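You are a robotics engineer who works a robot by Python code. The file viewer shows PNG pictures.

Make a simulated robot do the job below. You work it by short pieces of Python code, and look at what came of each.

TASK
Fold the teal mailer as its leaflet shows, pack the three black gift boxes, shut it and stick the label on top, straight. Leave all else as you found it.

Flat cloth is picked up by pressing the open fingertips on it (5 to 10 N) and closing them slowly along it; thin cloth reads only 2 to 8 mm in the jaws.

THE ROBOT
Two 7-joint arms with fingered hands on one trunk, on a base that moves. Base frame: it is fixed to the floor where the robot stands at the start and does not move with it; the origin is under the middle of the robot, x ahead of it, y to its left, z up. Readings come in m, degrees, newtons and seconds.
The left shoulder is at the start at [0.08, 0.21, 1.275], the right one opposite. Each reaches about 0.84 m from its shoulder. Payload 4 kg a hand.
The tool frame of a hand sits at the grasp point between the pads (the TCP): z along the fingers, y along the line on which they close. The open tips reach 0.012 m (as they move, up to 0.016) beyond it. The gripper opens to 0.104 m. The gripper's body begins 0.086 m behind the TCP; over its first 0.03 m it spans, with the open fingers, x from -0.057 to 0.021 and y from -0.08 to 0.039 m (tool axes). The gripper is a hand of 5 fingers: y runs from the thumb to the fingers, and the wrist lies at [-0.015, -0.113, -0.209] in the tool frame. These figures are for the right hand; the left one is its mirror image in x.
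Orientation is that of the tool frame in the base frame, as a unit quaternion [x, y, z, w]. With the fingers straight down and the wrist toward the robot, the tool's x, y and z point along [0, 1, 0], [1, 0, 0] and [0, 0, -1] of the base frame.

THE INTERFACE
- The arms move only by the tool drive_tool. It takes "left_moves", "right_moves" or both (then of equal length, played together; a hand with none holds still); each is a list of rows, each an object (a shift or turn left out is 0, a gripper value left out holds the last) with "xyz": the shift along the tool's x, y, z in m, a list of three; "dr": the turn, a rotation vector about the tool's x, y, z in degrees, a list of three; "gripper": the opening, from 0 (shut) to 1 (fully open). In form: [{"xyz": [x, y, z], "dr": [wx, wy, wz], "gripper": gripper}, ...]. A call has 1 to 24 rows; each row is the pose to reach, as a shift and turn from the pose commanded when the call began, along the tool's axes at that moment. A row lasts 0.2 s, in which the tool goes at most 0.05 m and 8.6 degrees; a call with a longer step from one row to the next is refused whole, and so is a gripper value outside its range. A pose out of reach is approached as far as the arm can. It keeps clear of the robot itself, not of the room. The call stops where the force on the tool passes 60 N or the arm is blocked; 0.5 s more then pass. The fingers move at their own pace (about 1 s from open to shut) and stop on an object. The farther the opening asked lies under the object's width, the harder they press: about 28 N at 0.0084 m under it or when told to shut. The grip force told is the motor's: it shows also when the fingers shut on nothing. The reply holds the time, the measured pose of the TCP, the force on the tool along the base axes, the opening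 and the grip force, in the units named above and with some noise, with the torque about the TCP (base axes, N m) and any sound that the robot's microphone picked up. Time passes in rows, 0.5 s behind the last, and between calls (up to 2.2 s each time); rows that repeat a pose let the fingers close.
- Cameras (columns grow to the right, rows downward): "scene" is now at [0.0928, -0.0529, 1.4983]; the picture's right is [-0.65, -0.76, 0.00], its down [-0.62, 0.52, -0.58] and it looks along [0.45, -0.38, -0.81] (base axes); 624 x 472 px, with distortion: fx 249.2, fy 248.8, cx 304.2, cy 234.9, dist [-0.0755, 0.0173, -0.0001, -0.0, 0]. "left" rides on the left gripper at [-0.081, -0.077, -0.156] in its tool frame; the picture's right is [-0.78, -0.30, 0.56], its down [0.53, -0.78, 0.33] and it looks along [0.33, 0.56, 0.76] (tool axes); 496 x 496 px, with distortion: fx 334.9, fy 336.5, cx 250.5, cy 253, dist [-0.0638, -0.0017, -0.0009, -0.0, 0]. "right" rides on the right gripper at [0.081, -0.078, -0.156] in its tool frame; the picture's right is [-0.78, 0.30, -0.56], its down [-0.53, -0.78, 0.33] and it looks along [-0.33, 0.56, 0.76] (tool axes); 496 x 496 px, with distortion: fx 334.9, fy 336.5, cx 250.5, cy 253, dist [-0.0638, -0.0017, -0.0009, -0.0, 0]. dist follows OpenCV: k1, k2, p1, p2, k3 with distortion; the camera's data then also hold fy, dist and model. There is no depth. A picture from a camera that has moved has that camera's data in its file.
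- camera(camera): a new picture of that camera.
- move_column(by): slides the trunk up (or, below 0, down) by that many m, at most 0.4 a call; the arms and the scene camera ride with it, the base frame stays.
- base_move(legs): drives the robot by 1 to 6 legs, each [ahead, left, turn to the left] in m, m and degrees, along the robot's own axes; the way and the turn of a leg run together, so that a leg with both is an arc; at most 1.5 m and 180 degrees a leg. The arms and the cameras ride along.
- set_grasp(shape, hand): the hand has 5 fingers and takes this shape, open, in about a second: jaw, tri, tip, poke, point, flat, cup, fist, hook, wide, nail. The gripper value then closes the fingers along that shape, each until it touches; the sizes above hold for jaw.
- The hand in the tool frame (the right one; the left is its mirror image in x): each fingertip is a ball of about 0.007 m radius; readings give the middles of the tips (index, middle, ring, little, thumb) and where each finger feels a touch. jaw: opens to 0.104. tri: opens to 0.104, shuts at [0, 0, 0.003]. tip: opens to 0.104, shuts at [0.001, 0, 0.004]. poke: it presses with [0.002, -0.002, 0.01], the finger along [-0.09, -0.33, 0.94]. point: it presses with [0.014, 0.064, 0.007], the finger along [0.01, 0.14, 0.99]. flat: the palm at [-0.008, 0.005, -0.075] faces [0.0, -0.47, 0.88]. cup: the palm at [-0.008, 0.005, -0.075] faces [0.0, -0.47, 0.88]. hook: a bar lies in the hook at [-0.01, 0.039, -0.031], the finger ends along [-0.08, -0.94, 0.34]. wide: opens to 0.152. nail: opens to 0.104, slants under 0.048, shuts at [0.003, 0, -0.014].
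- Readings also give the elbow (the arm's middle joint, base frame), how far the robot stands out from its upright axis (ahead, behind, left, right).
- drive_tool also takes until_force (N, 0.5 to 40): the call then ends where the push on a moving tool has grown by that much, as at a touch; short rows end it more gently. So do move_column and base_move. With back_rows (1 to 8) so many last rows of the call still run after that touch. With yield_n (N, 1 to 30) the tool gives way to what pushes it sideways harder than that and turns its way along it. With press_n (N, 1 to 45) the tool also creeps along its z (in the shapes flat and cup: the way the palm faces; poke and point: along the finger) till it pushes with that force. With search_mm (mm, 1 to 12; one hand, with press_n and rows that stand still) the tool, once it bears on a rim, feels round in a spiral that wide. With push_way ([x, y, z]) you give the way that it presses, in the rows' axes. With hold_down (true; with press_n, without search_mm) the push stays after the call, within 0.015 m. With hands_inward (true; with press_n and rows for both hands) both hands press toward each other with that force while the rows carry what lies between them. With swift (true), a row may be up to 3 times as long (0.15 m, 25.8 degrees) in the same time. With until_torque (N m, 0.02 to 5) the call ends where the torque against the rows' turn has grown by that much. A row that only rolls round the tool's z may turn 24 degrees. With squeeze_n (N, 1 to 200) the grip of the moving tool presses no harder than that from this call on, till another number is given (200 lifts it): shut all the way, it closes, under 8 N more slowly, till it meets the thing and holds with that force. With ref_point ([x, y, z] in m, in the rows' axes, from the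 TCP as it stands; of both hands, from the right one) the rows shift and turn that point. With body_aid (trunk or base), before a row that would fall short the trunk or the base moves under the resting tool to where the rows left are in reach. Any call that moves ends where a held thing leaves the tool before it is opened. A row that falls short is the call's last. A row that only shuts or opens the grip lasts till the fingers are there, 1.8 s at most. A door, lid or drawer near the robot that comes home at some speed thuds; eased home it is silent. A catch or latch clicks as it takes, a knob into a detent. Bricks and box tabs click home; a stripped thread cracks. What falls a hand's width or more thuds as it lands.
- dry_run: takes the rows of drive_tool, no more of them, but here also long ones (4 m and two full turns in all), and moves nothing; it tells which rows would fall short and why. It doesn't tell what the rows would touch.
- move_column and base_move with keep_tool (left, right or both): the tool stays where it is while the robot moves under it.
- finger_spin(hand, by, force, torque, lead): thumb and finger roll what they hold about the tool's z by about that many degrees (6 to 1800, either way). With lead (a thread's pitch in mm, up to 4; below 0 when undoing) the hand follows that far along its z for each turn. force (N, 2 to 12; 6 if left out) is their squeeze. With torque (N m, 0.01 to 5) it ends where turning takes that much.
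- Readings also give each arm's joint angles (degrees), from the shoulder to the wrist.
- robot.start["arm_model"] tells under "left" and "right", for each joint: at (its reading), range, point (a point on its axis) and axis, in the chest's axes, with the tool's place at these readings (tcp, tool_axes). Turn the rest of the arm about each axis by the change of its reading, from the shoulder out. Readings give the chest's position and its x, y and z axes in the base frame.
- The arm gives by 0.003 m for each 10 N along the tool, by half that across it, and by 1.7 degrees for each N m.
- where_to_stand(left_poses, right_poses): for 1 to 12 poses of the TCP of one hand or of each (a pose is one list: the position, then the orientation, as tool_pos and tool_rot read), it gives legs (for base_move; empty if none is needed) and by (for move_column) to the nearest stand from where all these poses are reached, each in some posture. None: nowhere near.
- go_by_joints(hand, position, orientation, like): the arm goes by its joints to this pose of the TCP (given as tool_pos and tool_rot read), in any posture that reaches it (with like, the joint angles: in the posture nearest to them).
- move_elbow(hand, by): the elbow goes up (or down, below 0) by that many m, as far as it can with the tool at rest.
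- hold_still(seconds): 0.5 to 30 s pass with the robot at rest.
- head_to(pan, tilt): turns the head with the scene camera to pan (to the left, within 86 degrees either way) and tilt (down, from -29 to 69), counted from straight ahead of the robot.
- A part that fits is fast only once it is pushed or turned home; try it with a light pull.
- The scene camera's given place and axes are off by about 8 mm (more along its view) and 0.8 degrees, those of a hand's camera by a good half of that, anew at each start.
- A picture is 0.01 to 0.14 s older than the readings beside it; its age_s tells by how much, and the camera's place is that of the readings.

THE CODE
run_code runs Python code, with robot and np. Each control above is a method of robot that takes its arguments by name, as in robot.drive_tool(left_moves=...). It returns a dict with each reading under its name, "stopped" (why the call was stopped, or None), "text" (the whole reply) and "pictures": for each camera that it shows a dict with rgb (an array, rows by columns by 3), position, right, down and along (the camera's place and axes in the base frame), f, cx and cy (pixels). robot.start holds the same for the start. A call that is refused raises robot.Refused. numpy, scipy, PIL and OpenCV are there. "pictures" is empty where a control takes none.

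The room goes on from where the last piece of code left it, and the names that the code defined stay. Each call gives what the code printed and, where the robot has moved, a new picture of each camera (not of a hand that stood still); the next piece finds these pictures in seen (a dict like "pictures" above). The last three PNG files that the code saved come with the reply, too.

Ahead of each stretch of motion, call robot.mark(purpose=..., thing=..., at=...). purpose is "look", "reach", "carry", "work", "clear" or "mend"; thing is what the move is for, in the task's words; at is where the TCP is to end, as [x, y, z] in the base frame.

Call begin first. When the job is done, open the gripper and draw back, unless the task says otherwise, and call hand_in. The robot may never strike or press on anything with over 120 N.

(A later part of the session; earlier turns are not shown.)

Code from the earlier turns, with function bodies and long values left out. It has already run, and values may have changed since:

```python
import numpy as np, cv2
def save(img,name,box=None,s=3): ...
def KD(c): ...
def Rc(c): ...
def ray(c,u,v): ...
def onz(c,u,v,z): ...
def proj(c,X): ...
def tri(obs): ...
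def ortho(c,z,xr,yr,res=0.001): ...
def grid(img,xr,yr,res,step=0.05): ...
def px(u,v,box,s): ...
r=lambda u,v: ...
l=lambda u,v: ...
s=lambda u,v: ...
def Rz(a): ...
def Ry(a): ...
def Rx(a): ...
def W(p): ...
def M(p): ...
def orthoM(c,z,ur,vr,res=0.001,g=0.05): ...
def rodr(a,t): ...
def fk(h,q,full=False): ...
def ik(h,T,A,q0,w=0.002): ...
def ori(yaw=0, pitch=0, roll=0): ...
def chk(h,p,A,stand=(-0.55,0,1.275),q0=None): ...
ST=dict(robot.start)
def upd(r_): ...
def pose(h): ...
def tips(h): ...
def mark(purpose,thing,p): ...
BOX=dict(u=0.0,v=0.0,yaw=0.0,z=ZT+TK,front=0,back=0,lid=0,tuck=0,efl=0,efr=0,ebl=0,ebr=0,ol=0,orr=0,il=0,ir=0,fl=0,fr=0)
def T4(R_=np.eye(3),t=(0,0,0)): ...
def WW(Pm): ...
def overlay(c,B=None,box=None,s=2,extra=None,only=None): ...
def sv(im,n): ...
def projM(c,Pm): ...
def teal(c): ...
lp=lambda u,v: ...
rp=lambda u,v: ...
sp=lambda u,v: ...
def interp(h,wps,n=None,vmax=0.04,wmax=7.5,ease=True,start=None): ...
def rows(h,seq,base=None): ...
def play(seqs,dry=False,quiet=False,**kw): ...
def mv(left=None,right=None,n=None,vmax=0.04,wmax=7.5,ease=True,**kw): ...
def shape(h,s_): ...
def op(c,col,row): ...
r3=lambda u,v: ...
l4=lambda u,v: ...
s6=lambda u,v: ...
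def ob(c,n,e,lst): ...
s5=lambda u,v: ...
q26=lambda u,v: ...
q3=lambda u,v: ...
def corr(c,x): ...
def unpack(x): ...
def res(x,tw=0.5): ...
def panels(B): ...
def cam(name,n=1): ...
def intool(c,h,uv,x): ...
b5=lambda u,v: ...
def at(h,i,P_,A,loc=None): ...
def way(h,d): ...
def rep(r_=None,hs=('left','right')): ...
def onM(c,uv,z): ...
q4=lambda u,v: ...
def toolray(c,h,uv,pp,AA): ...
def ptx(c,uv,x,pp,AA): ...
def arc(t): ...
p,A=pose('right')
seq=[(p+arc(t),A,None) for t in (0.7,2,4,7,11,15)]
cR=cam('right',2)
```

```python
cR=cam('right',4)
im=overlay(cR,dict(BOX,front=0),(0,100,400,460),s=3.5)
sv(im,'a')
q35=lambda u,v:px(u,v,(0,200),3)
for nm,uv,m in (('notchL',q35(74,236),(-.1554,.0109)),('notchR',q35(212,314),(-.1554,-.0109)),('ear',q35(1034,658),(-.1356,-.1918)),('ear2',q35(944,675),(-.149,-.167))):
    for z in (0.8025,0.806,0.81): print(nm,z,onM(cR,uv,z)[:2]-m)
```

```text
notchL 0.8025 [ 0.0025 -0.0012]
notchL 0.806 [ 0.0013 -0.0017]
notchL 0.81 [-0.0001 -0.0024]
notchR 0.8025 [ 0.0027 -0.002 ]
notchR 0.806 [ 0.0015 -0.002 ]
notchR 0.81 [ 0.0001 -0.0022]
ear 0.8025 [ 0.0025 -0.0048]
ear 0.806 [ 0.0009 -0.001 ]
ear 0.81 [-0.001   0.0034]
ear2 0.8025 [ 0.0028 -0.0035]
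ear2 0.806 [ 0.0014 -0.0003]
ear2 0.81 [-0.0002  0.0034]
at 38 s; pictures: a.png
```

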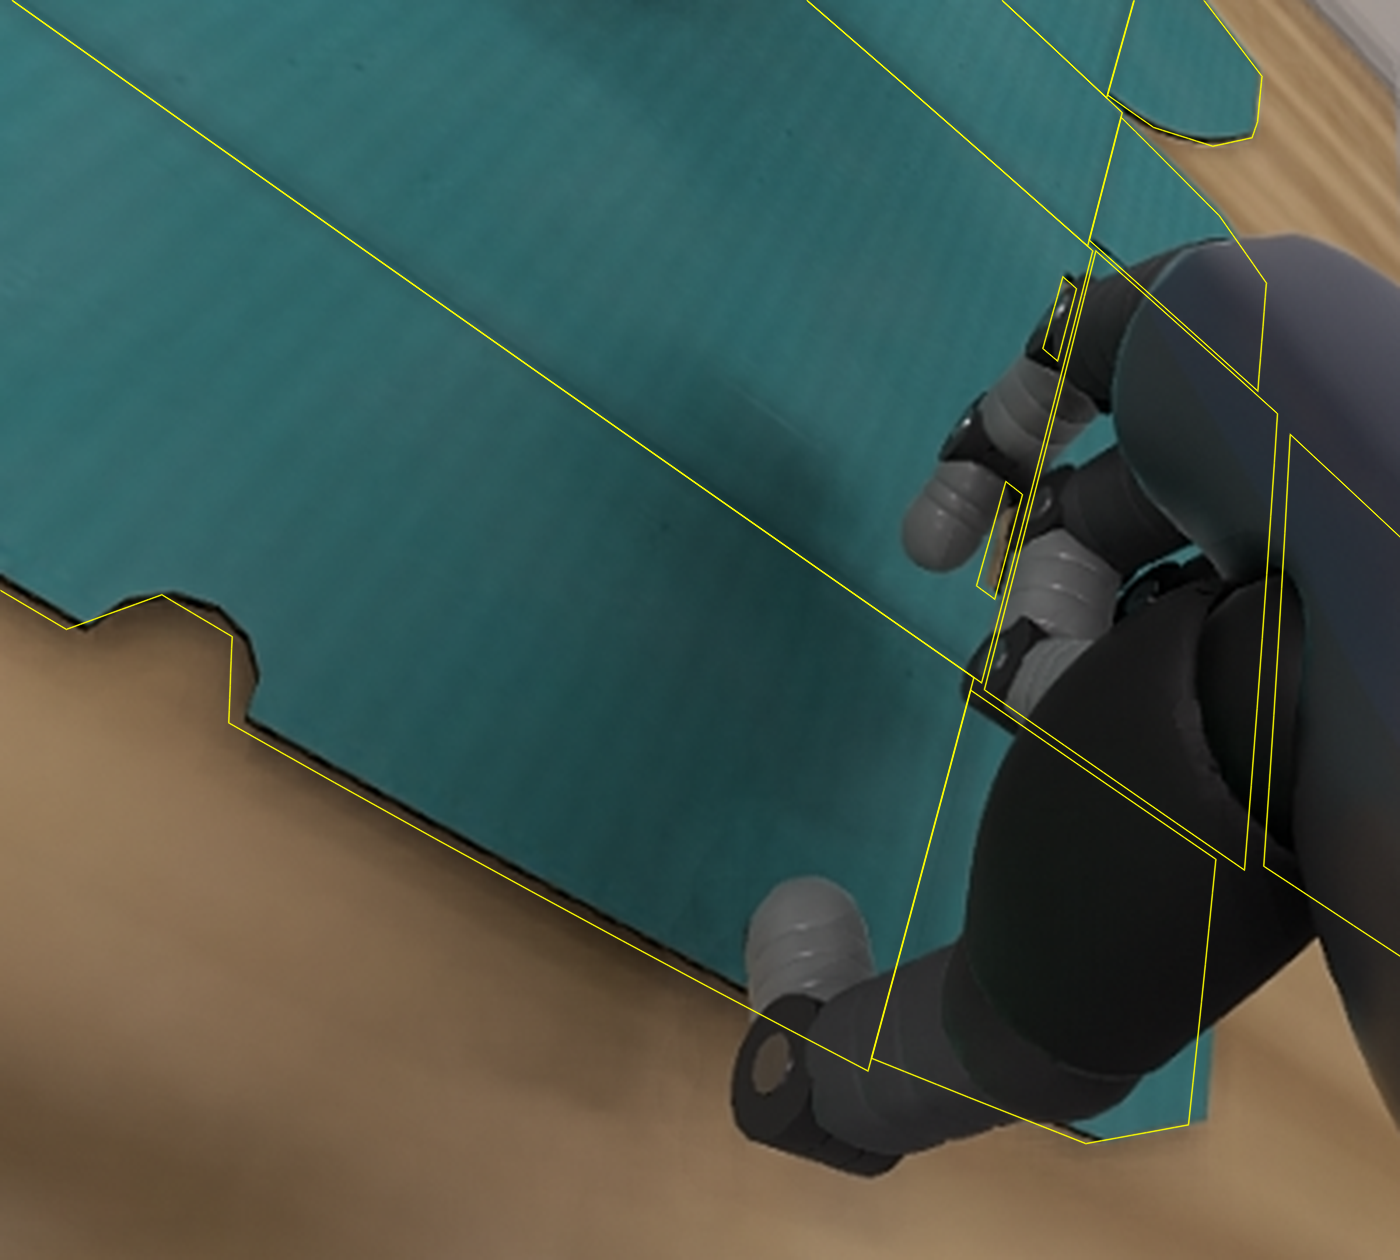

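```python
TH_N=np.array([0.0006,-0.0304,-0.0149])
A=ori(2,6)
tgt=at('right',4,(-0.170,-0.088,0.8088),A,TH_N)
mark('mend','teal mailer front wall',tgt)
mv(right=[(tgt+(-0.002,0,0.02),A,0.42),(tgt,A,0.42)],n=6)
print(tips('right')[[0,4]])
p,_=pose('right')
r_=play({'right':[(p+(0.0015*min(i,4),0,0),A,None) for i in range(1,10)]},press_n=3,push_way=way('right',(1,0,0)))
print(tips('right')[[0,4]])
cR=cam('right',2)
sv(overlay(cR,BOX,(0,180,400,460),s=3,only=['front','efr']),'a')
```

```text
t 39.9 stopped: None
  right p [-0.1376 -0.0868  0.797 ] z [ 0.11  0.01 -0.99] y [0.99 0.04 0.11] F [ 0.4 -0.2  0.9] op 0.0439 gf 0.1 q [ 28 -31 -35 105 -23 -36   8]
[[-0.1099 -0.0841  0.8143]
 [-0.1694 -0.087   0.8077]]
t 42.2 stopped: None
  > right_touch: [-, -, -, -, [-0.0009, -0.0258, -0.0066]]
  right p [-0.1266 -0.0864  0.7956] z [ 0.1   0.   -0.99] y [0.99 0.04 0.1 ] F [-2.1 -0.8  0. ] op 0.0442 gf 0.1 q [ 29 -28 -38 104 -23 -39   9]
[[-0.0986 -0.0836  0.8126]
 [-0.1583 -0.0865  0.8067]]
at 42 s; pictures: scene, right, a.png
```

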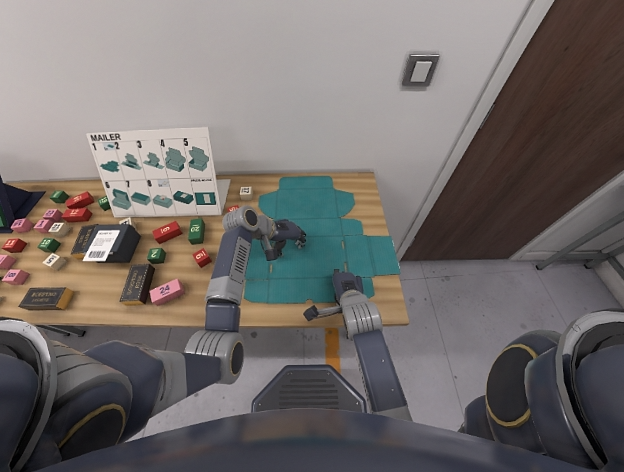

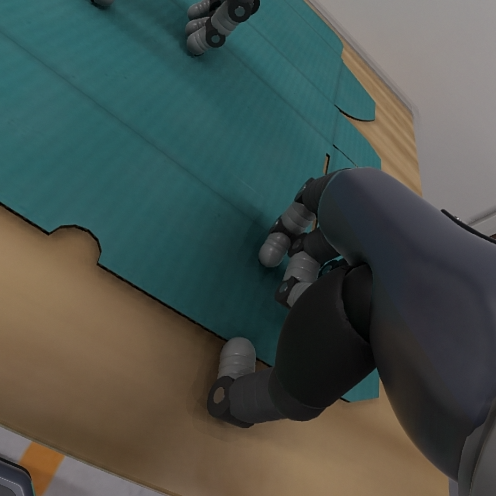

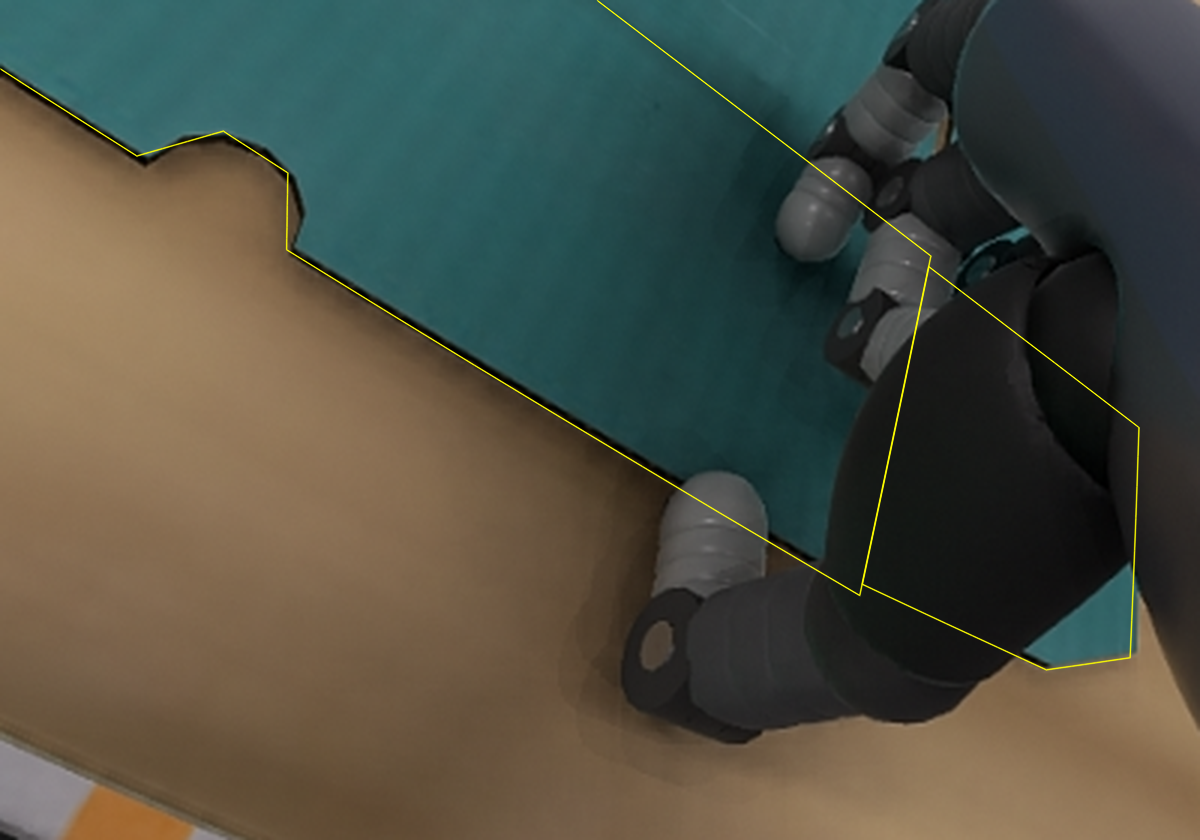

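```python
mark('work','teal mailer front wall',pose('right')[0]+arc(12))
r_=upd(robot.drive_tool(left_moves=[{'xyz':[0,0,0.003]}]*3,press_n=22,hold_down=True)); rep(r_,('left','right'))
p,A=pose('right')
seq=[(p+arc(t)+(d*0.001,0,0),A,None) for t,d in ((0,0.5),(0,1),(0.5,1),(1.5,1.2),(3,1.4),(5,1.5),(7,1.5),(9.5,1.5),(12,1.5))]
r_=play({'right':seq},press_n=4.5,push_way=way('right',(1,0,-0.05)))
print(tips('right')[[0,4]])
cR=cam('right',2)
sv(overlay(cR,dict(BOX,front=14),(0,180,400,460),s=3,only=['front','efr']),'a')
```

```text
t 43.3 stopped: None
  > left_touch: [[-0.0099, 0.0342, 0.012], [0.007, 0.031, 0.0122], -, -, [-0.0037, -0.0395, 0.0108]]
  > right_touch: [-, -, -, -, [-0.0017, -0.0236, -0.0066]]
  left p [0.0194 0.056  0.8144] z [ 0.01 -0.   -1.  ] y [ 0.5  -0.86  0.01] F [-1.1  2.7 22.5] op 0.051 gf 0.0 q [-18  23  16  70  26 -72 -61]
  right p [-0.1269 -0.0885  0.7963] z [ 0.1   0.   -0.99] y [0.99 0.04 0.1 ] F [-0.8 -0.1  0. ] op 0.0434 gf 0.1 q [ 29 -28 -38 104 -23 -39   9]
t 45.6 stopped: None
  right p [-0.1203 -0.0863  0.8128] z [ 0.1   0.   -0.99] y [0.99 0.04 0.1 ] F [-0.6  0.5 -0.5] op 0.0432 gf 0.0 q [ 30 -27 -39 106 -23 -43   9]
[[-0.0923 -0.0836  0.8298]
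 [-0.151  -0.0867  0.8246]]
at 46 s; pictures: scene, right, a.png
```

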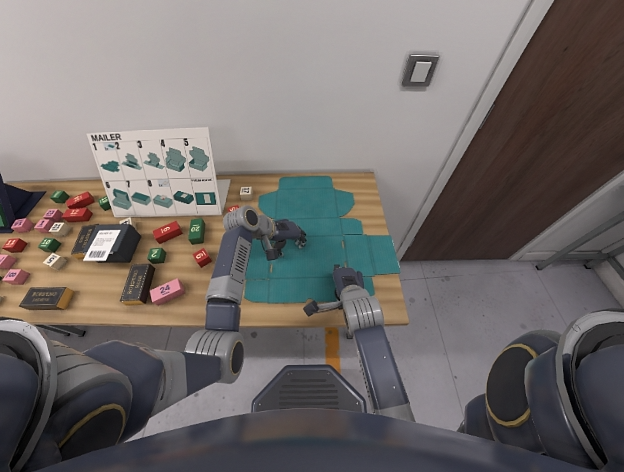

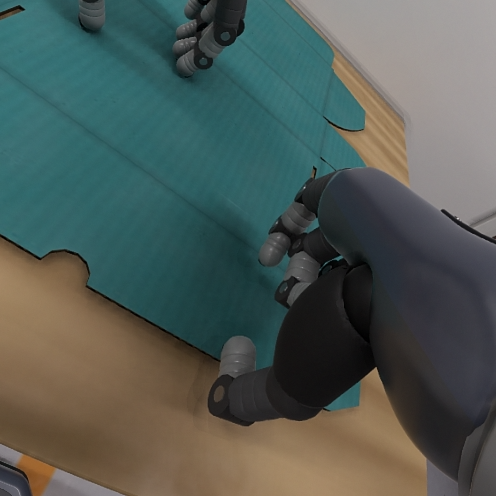

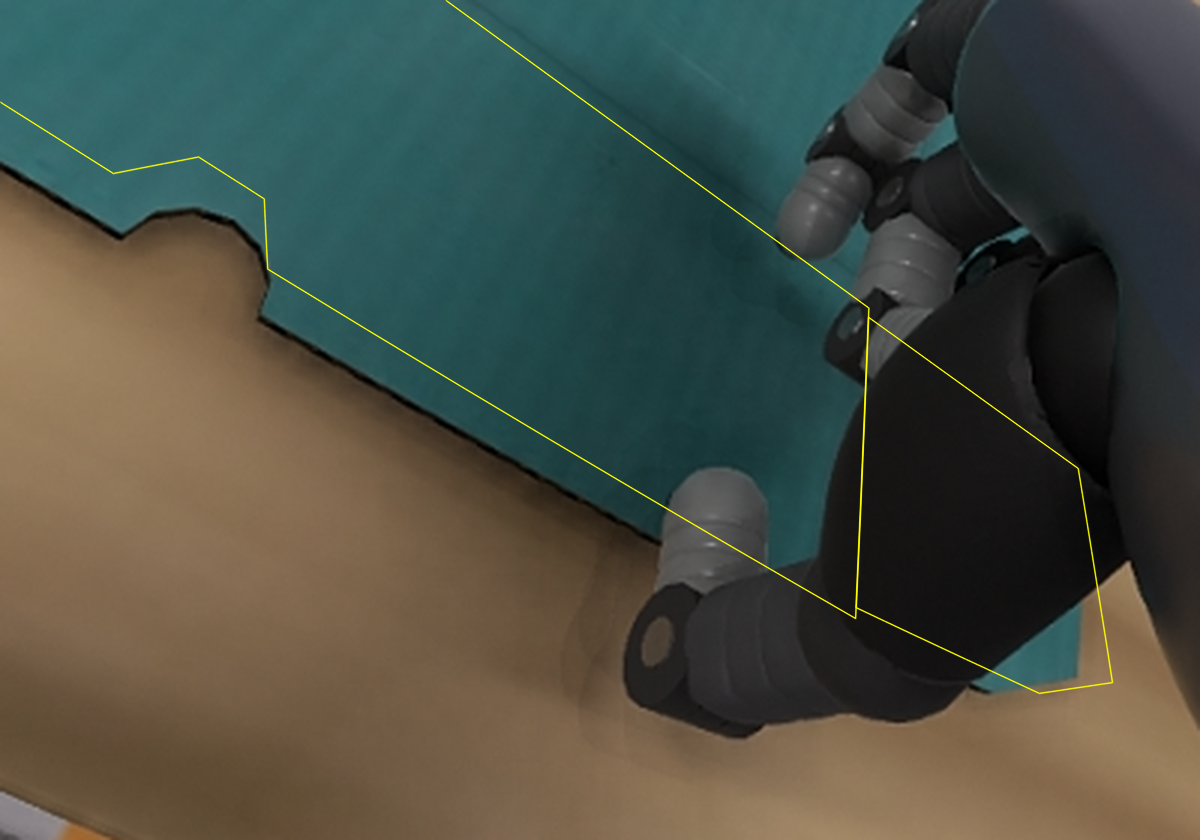

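```python
cS=cam('scene',4); cL=cam('left',3); cR=cam('right',2)
sv(orthoM(cS,0.801,(-0.3,0.45),(-0.4,0.6),0.00075),'a')
a=orthoM(cR,0.8025,(-0.25,0.15),(-0.3,0.1),0.0005); b=orthoM(cL,0.8025,(-0.1,0.3),(-0.3,0.1),0.0005)
sv(np.hstack([a,b]),'b')
```

```text
at 46 s; pictures: a.png, b.png
```

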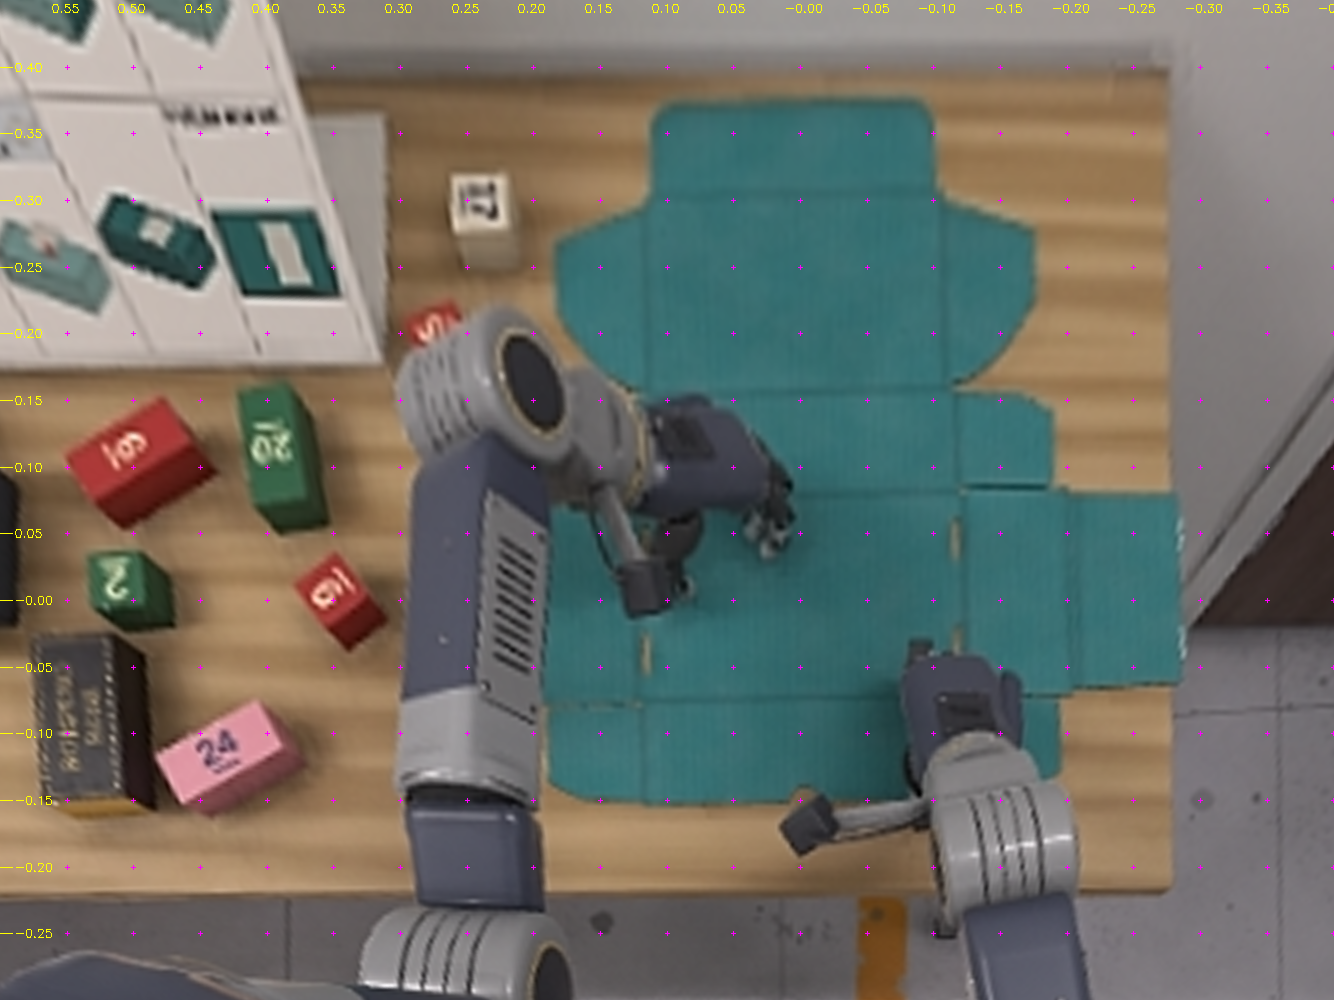

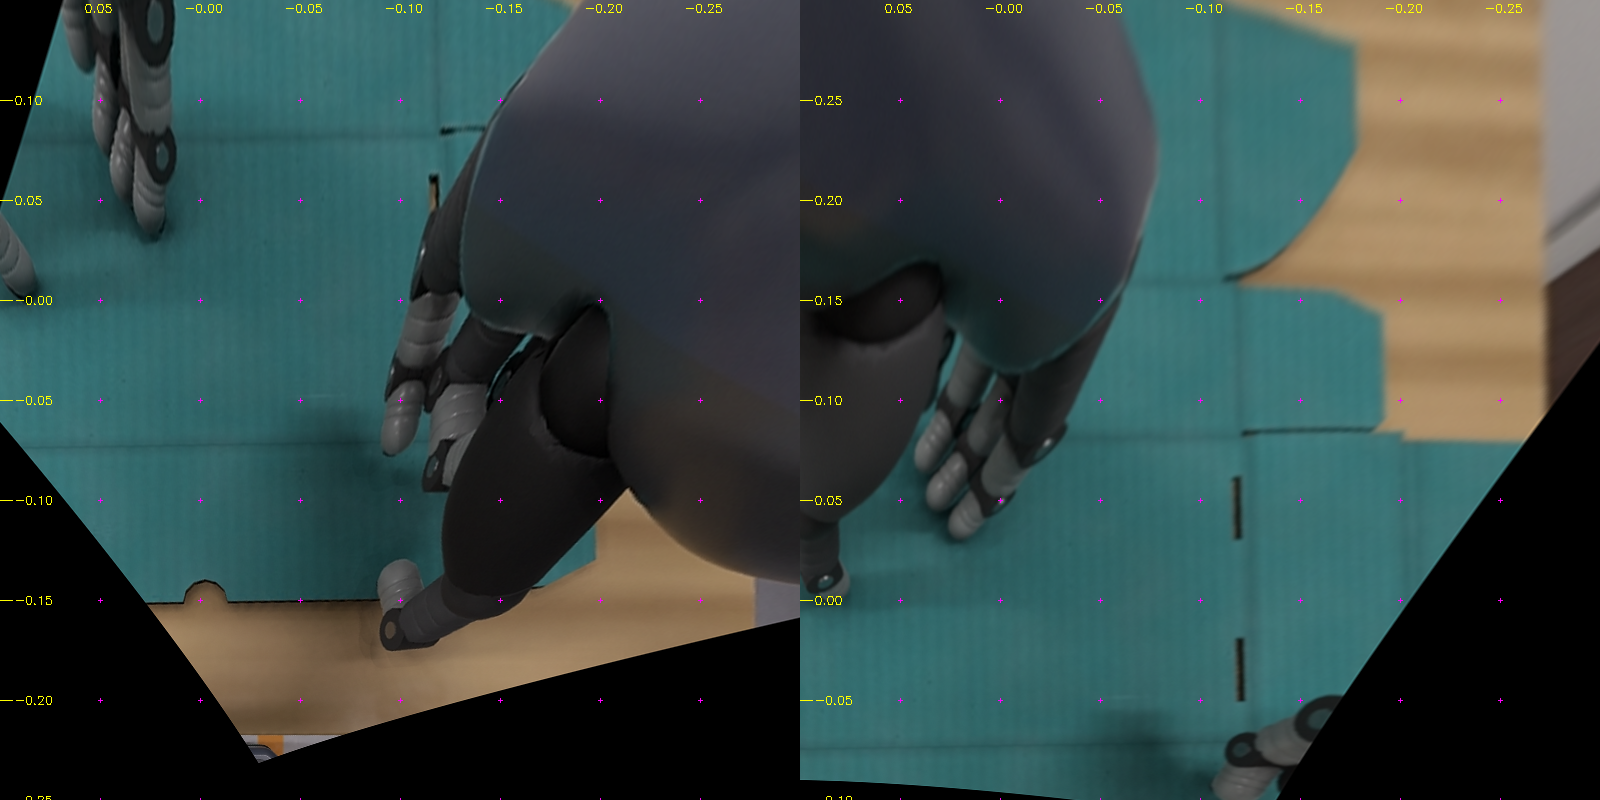

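```python
mark('carry','teal mailer',pose('left')[0]+(-0.087,-0.16,0))
r_=upd(robot.drive_tool(left_moves=[{'xyz':[0,0,-0.003]}]*2,press_n=9,hold_down=True)); rep(r_,('left',))
r_=upd(robot.base_move(legs=[[-0.087,-0.160,0]])); rep(r_)
print(M(ST['chest position']),ST['robot x, y, heading'])
cS=cam('scene',3); cL=cam('left',2); cR=cam('right',2)
a=orthoM(cR,0.8025,(-0.3,0.1),(-0.45,-0.05),0.0005); b=orthoM(cL,0.8025,(-0.2,0.2),(-0.45,-0.05),0.0005)
sv(np.hstack([a,b]),'b')
sv(orthoM(cS,0.801,(-0.35,0.4),(-0.5,0.3),0.00075),'a')
```

```text
t 46.5 stopped: None
  > left_touch: [[-0.0102, 0.0371, 0.0119], -, -, -, [-0.0022, -0.037, 0.013]]
  left p [0.0184 0.0571 0.8162] z [ 0. -0. -1.] y [ 0.51 -0.86  0.  ] F [0.7 1.7 8.8] op 0.052 gf 1.5 q [-18  23  15  70  26 -72 -61]
t 48.2 stopped: None
  > left_touch: [[-0.0097, 0.0369, 0.0113], [0.0076, 0.032, 0.0119], -, -, [-0.0058, -0.0355, 0.0115]]
  left p [-0.0684 -0.1034  0.8148] z [ 0.   -0.01 -1.  ] y [ 0.5  -0.86  0.01] F [-1.1 -2.   7.5] op 0.0514 gf 1.1 q [-18  23  15  70  26 -72 -61]
  right p [-0.2065 -0.2452  0.8112] z [ 0.1  0.  -1. ] y [0.99 0.03 0.1 ] F [-0.5  0.3  0.5] op 0.0432 gf 0.1 q [ 30 -27 -39 106 -23 -43   9]
[-0.5818 -0.1532  1.2765] [-0.028, -0.3689, -15.9]
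at 48 s; pictures: scene, right, left, b.png, a.png
```

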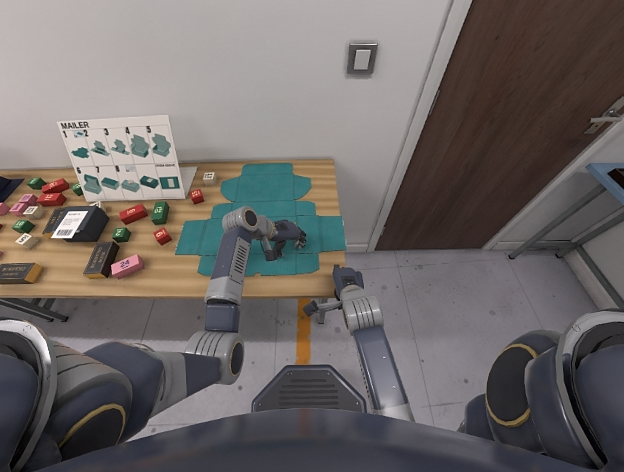

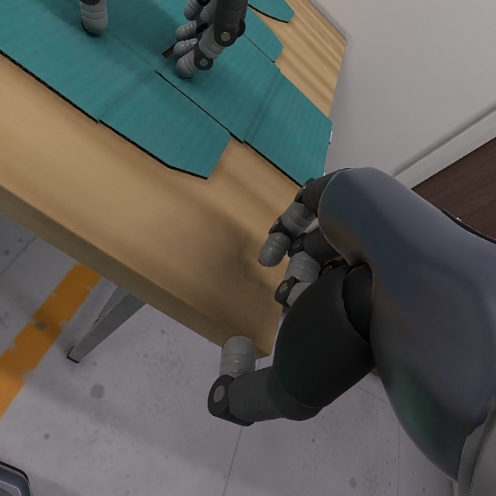

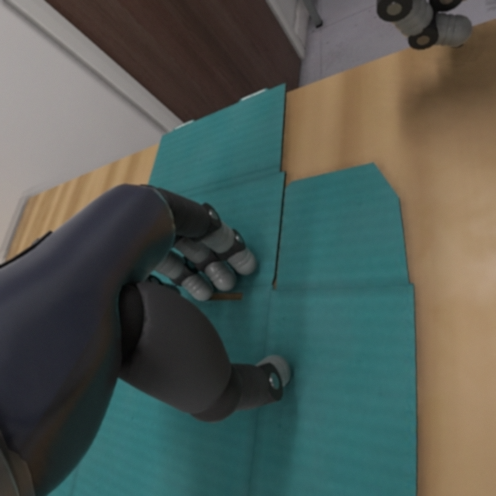

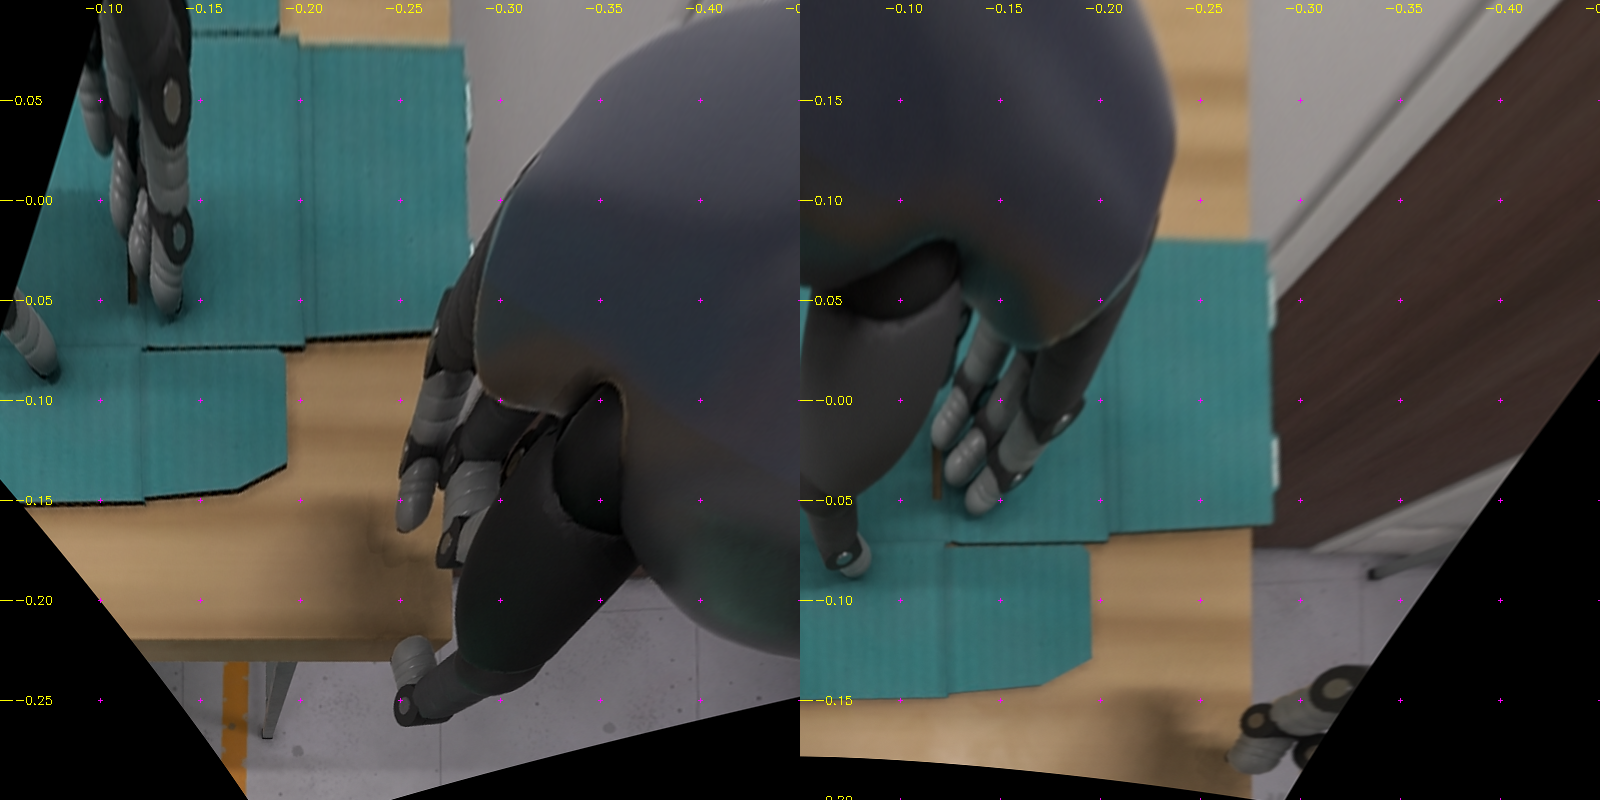

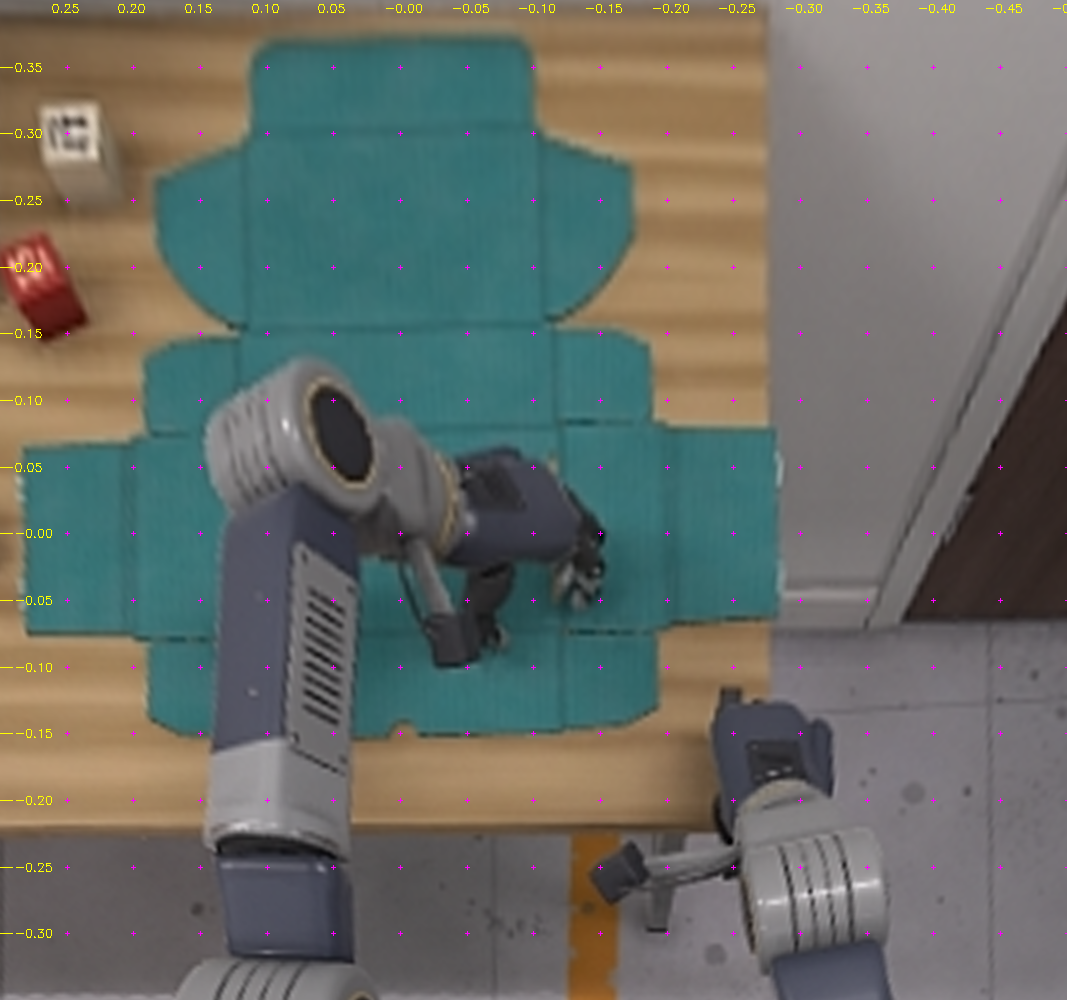

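```python
BOX.update(u=0.004,v=-0.002,yaw=1.0)
tgt=np.array([-0.005,0.095,0.885])
mark('mend','teal mailer',tgt)
p,A=pose('left')
mv(left=[(p+(0.005,0.015,0.03),A,0.6),(tgt,ori(-80,-20),1.0)])
shape('left','flat')
print(tips('left'))
```

```text
t 50.8 stopped: None
  left p [-0.0055  0.0924  0.8855] z [-0.06  0.34 -0.94] y [ 0.16 -0.92 -0.35] F [-0.4 -1.3  0. ] op 0.1024 gf 0.0 q [  6  50   6  47  12 -96 -88]
left flat None [[-0.0105, 0.0936, -0.0209], [0.0111, 0.1022, -0.0153], [0.0326, 0.094, -0.0198], [0.052, 0.0729, -0.032], [-0.046, 0.0542, -0.0462]]
[[ 0.0009 -0.0032  0.8732]
 [ 0.0233 -0.0055  0.865 ]
 [ 0.0434  0.0044  0.872 ]
 [ 0.0597  0.0232  0.8907]
 [-0.039   0.0185  0.9104]]
at 52 s; pictures: scene, left
```

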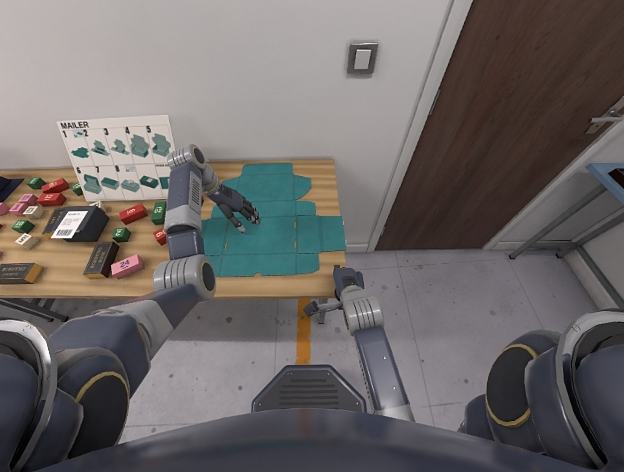

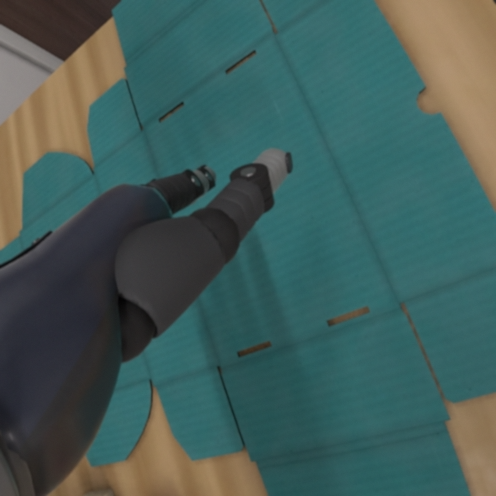

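```python
p,A=pose('left')
tgt=at('left',1,(0.047,0.0,0.8125),A)
mark('reach','teal mailer',tgt)
mv(left=[(tgt,A)],quiet=True)
p,A=pose('left')
r_=play({'left':[(p,A,None)]*4},press_n=8,push_way=way('left',(0,0,-1)))
print(tips('left'),ST['left_fingertips'])
if ST['left_force'][2]>4:
    p,A=pose('left'); mark('carry','teal mailer',p+(-0.089,-0.158,0))
    r_=mv(left=[(p+(-0.089,-0.158,0),A)],vmax=0.018,press_n=8,push_way=way('left',(0,0,-1)),hold_down=True)
    cS=cam('scene',3); cL=cam('left',2); cR=cam('right',2)
    a=orthoM(cR,0.8025,(-0.3,0.1),(-0.45,-0.05),0.0005); b=orthoM(cL,0.8025,(-0.3,0.1),(-0.45,-0.05),0.0005)
    sv(np.hstack([a,b]),'b')
    sv(orthoM(cS,0.801,(-0.35,0.4),(-0.5,0.3),0.001),'a')
```

```text
t 54.1 stopped: None
  > left_touch: [-, [0.0097, 0.1089, -0.0158], -, -, -]
  left p [0.0196 0.0993 0.8242] z [-0.05  0.33 -0.94] y [ 0.17 -0.93 -0.33] F [-0.1  1.7  5.2] op 0.0 gf 0.0 q [  7  56   6  24  13 -80 -93]
[[ 0.0247  0.0027  0.8128]
 [ 0.0491 -0.0054  0.8089]
 [ 0.0686  0.0065  0.8142]
 [ 0.0885  0.0277  0.8335]
 [-0.0078  0.0257  0.85  ]] [[-0.0121, 0.0944, -0.021], [0.0104, 0.1073, -0.0212], [0.0317, 0.0978, -0.0234], [0.0552, 0.0751, -0.0358], [-0.0399, 0.0553, -0.0468]]
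t 57.2 stopped: None
  > left_touch: [-, [0.0095, 0.1078, -0.0175], -, -, -]
  left p [-0.0684 -0.0597  0.8219] z [-0.05  0.32 -0.95] y [ 0.18 -0.93 -0.33] F [1.  0.8 1.6] op 0.0 gf 0.0 q [-12  34   4  61  14 -88 -71]
at 57 s; pictures: scene, left, b.png, a.png
```

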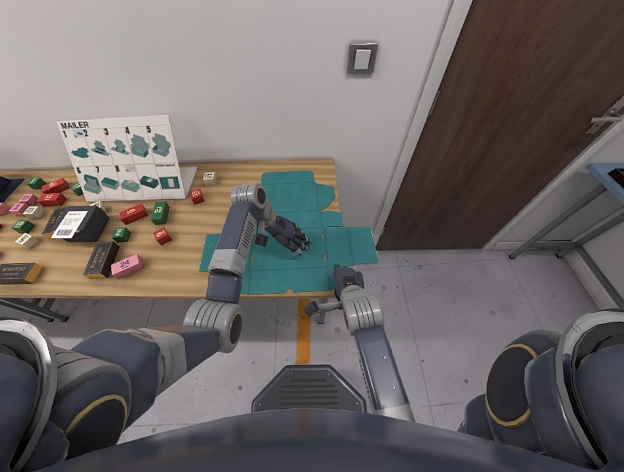

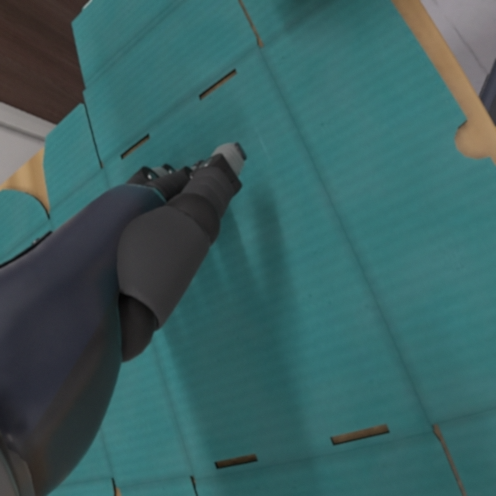

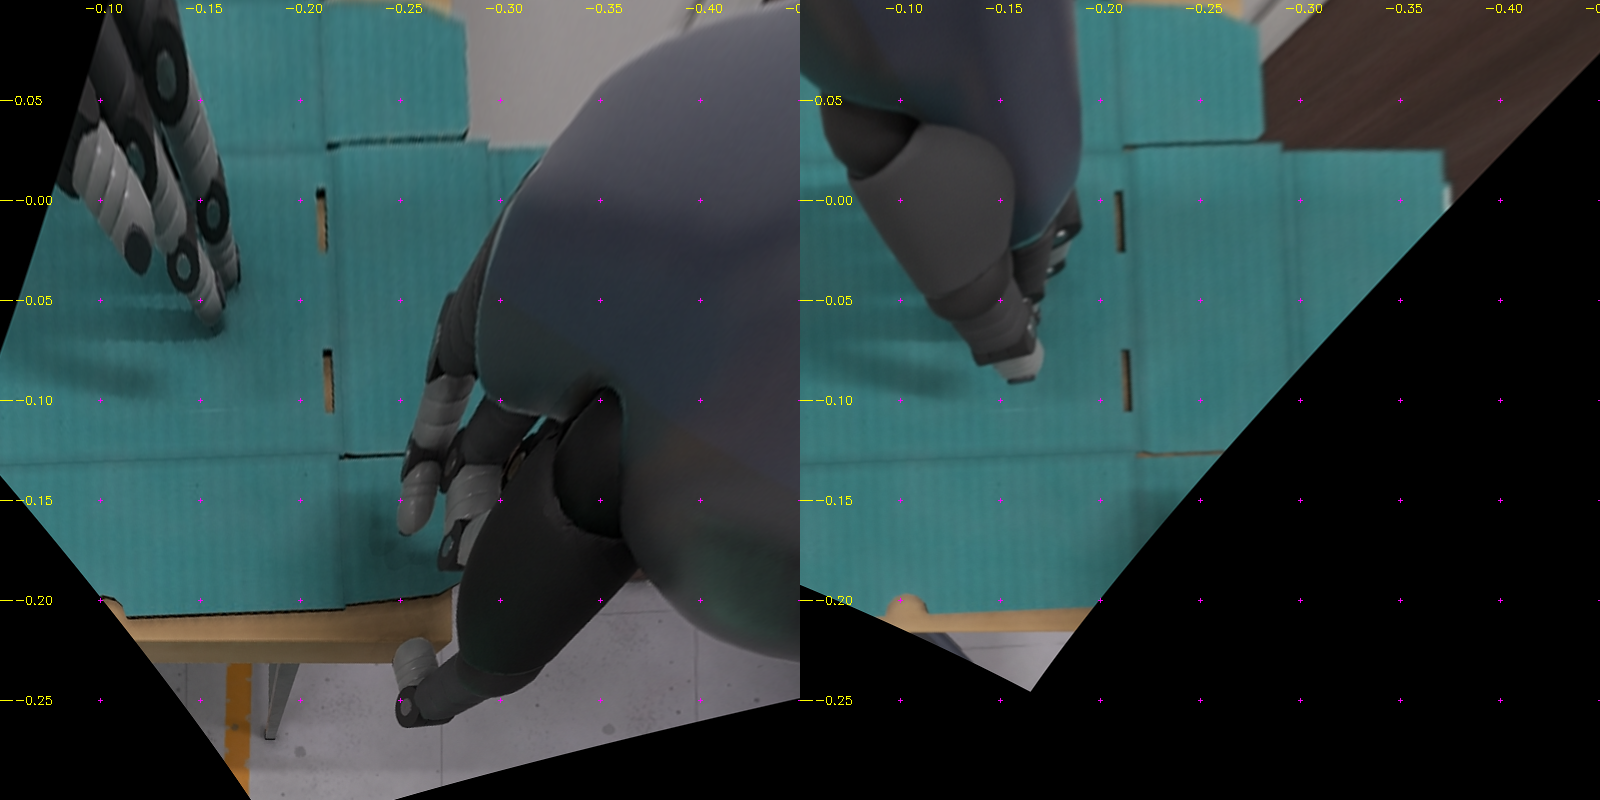

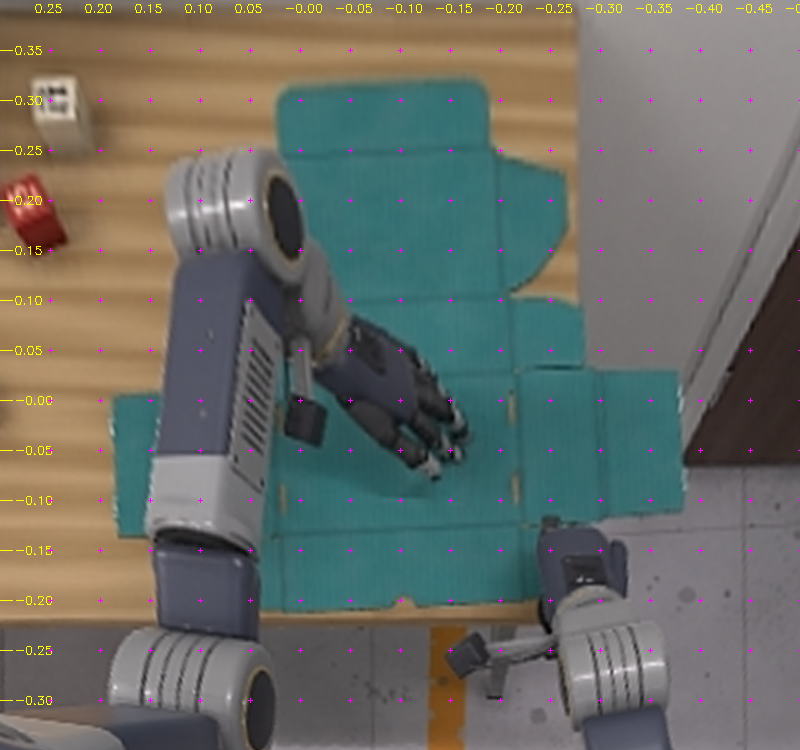

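```python
BOX.update(u=-0.054,v=-0.097,yaw=2.3)
print(r_['text']); print(tips('left'))
sv(overlay(cR,BOX,(0,0,330,300),s=3.5,extra=tips('left')),'a')
```

```text
time: 57.2
left_tool_pos: [0.4912, -0.4248, 0.8219]
left_tool_rot: [0.985, -0.046, 0.012, -0.165]
left_force: [1.2, 0.5, 1.6]
left_still pressing with: 8
left_ft_torque: [-0.27, -0.04, 0.15]
left_opening: 0.0
left_finger_force: 0.0
left_shape: flat
left_fingertips: [[-0.012, 0.0942, -0.0222], [0.0098, 0.1057, -0.0229], [0.0317, 0.0978, -0.0234], [0.0552, 0.0751, -0.0358], [-0.0399, 0.0553, -0.0468]]
left_touch: [-, [0.0095, 0.1078, -0.0175], -, -, -]
left_joint angles: [-12.1, 33.5, 4.3, 60.9, 14.4, -88.0, -71.0]
left_elbow: [0.2333, -0.2657, 1.0149]
right_tool_pos: [0.3068, -0.5654, 0.8115]
right_tool_rot: [0.788, 0.614, 0.029, 0.04]
right_force: [-0.3, 0.5, -0.4]
right_ft_torque: [0.0, 0.0, 0.0]
right_opening: 0.0432
right_finger_force: 0.0
right_shape: nail
right_fingertips: [[0.0017, 0.0296, -0.0141], [-0.0097, -0.0037, -0.0466], [-0.0251, -0.0071, -0.0549], [-0.0364, -0.0088, -0.0618], [0.0007, -0.0294, -0.0149]]
right_joint angles: [29.4, -26.9, -39.3, 106.4, -23.1, -42.8, 9.3]
right_elbow: [-0.1303, -0.4979, 1.0132]
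left joints allow a turn about the tool's z of: [50.0, -170.0]
trunk travel left (down, up): [-0.651, 0.189]
robot x, y, heading: [-0.0281, -0.3691, -15.9]
stands out: [0.593, 0.27, 0.287, 0.298]
chest position: [-0.0275, -0.3736, 1.2758]
chest axes: [[0.9614, -0.2752, -0.0018], [0.2752, 0.9614, -0.0001], [0.0017, -0.0003, 1.0]]
head pan, tilt: [-0.1, 55.9]
[[-0.0622 -0.1565  0.8121]
 [-0.0387 -0.1633  0.8091]
 [-0.0186 -0.1521  0.8124]
 [ 0.0011 -0.1306  0.8317]
 [-0.0953 -0.1335  0.8478]]
at 57 s; pictures: a.png
```

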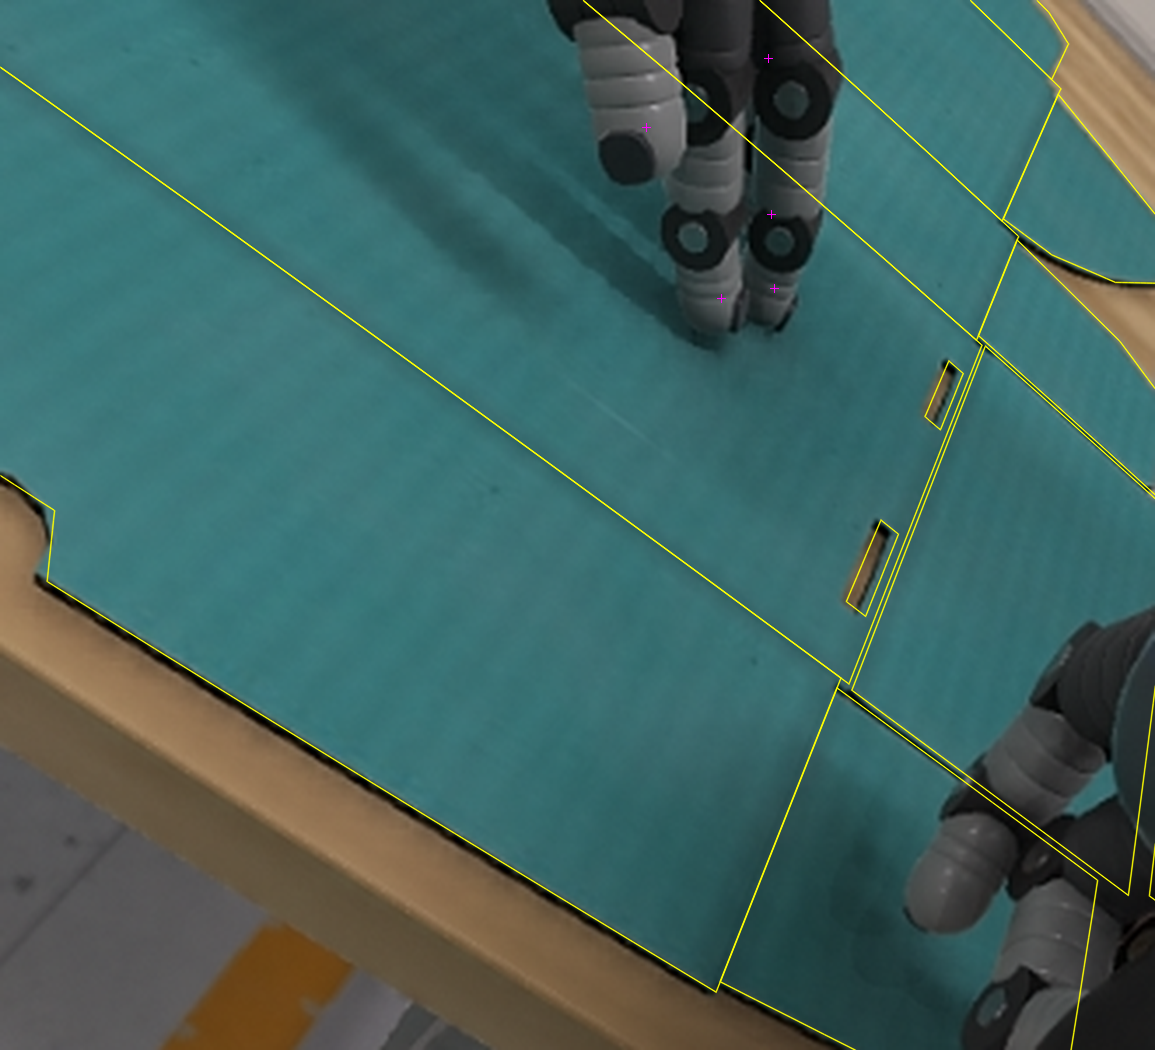

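```python
def B2M(p,B=None):
    B=BOX if B is None else B
    return Rz(B['yaw'])@np.array([p[0],p[1],0.])+(B['u'],B['v'],p[2] if len(p)>2 else B['z'])
MIDL=np.array([0.0111,0.103,-0.017])
p,A0=pose('left'); A=ori(-80,0)
tgt=at('left',1,B2M((0.047,-0.01,0.812)),A,MIDL)
mark('mend','teal mailer',tgt)
mv(left=[(p+(0.003,0.006,0.014),A0),((p+tgt)/2+(0,0,0.018),ori(-80,-10)),(tgt+(0,0,0.006),A),(tgt,A)],n=7,quiet=True)
p,A=pose('left')
r_=play({'left':[(p+(0,0,-0.002*min(i,3)),A,None) for i in range(1,6)]},press_n=9,push_way=way('left',(0,0,-1)))
print(tips('left'),ST['left_fingertips'])
if ST['left_force'][2]>4:
    p,A=pose('left'); d=np.array([-0.034,-0.071,0]); mark('carry','teal mailer',p+d)
    r_=mv(left=[(p+d,A)],vmax=0.012,press_n=9,push_way=way('left',(0,0,-1)),hold_down=True)
    BOX.update(u=-0.088,v=-0.168)
    cR=cam('right',2)
    sv(overlay(cR,BOX,(0,0,400,496),s=2.4,extra=tips('left')),'a')
```

```text
t 60.5 stopped: None
  > left_touch: [[-0.0124, 0.0944, -0.0169], [0.0109, 0.1082, -0.0175], -, -, -]
  left p [-0.0364 -0.0061  0.7846] z [-0.   -0.01 -1.  ] y [ 0.16 -0.99  0.01] F [-0.7  2.8  7.3] op 0.0 gf 0.2 q [  2  38  13  42  30 -82 -97]
[[-0.0334 -0.1007  0.8085]
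 [-0.0095 -0.111   0.8071]
 [ 0.0104 -0.0974  0.8091]
 [ 0.03   -0.0711  0.8211]
 [-0.067  -0.0665  0.8322]] [[-0.0121, 0.0941, -0.0227], [0.0098, 0.1081, -0.0212], [0.0317, 0.0978, -0.0234], [0.0552, 0.0751, -0.0358], [-0.0399, 0.0553, -0.0468]]
t 62.8 stopped: None
  > left_touch: [-, [0.0098, 0.1061, -0.0147], -, -, -]
  left p [-0.0669 -0.0756  0.7854] z [ 0.   -0.03 -1.  ] y [ 0.17 -0.98  0.03] F [ 1.4  5.  11.3] op 0.0 gf 0.1 q [ -8  30  12  54  33 -80 -87]
at 63 s; pictures: scene, left, a.png
```

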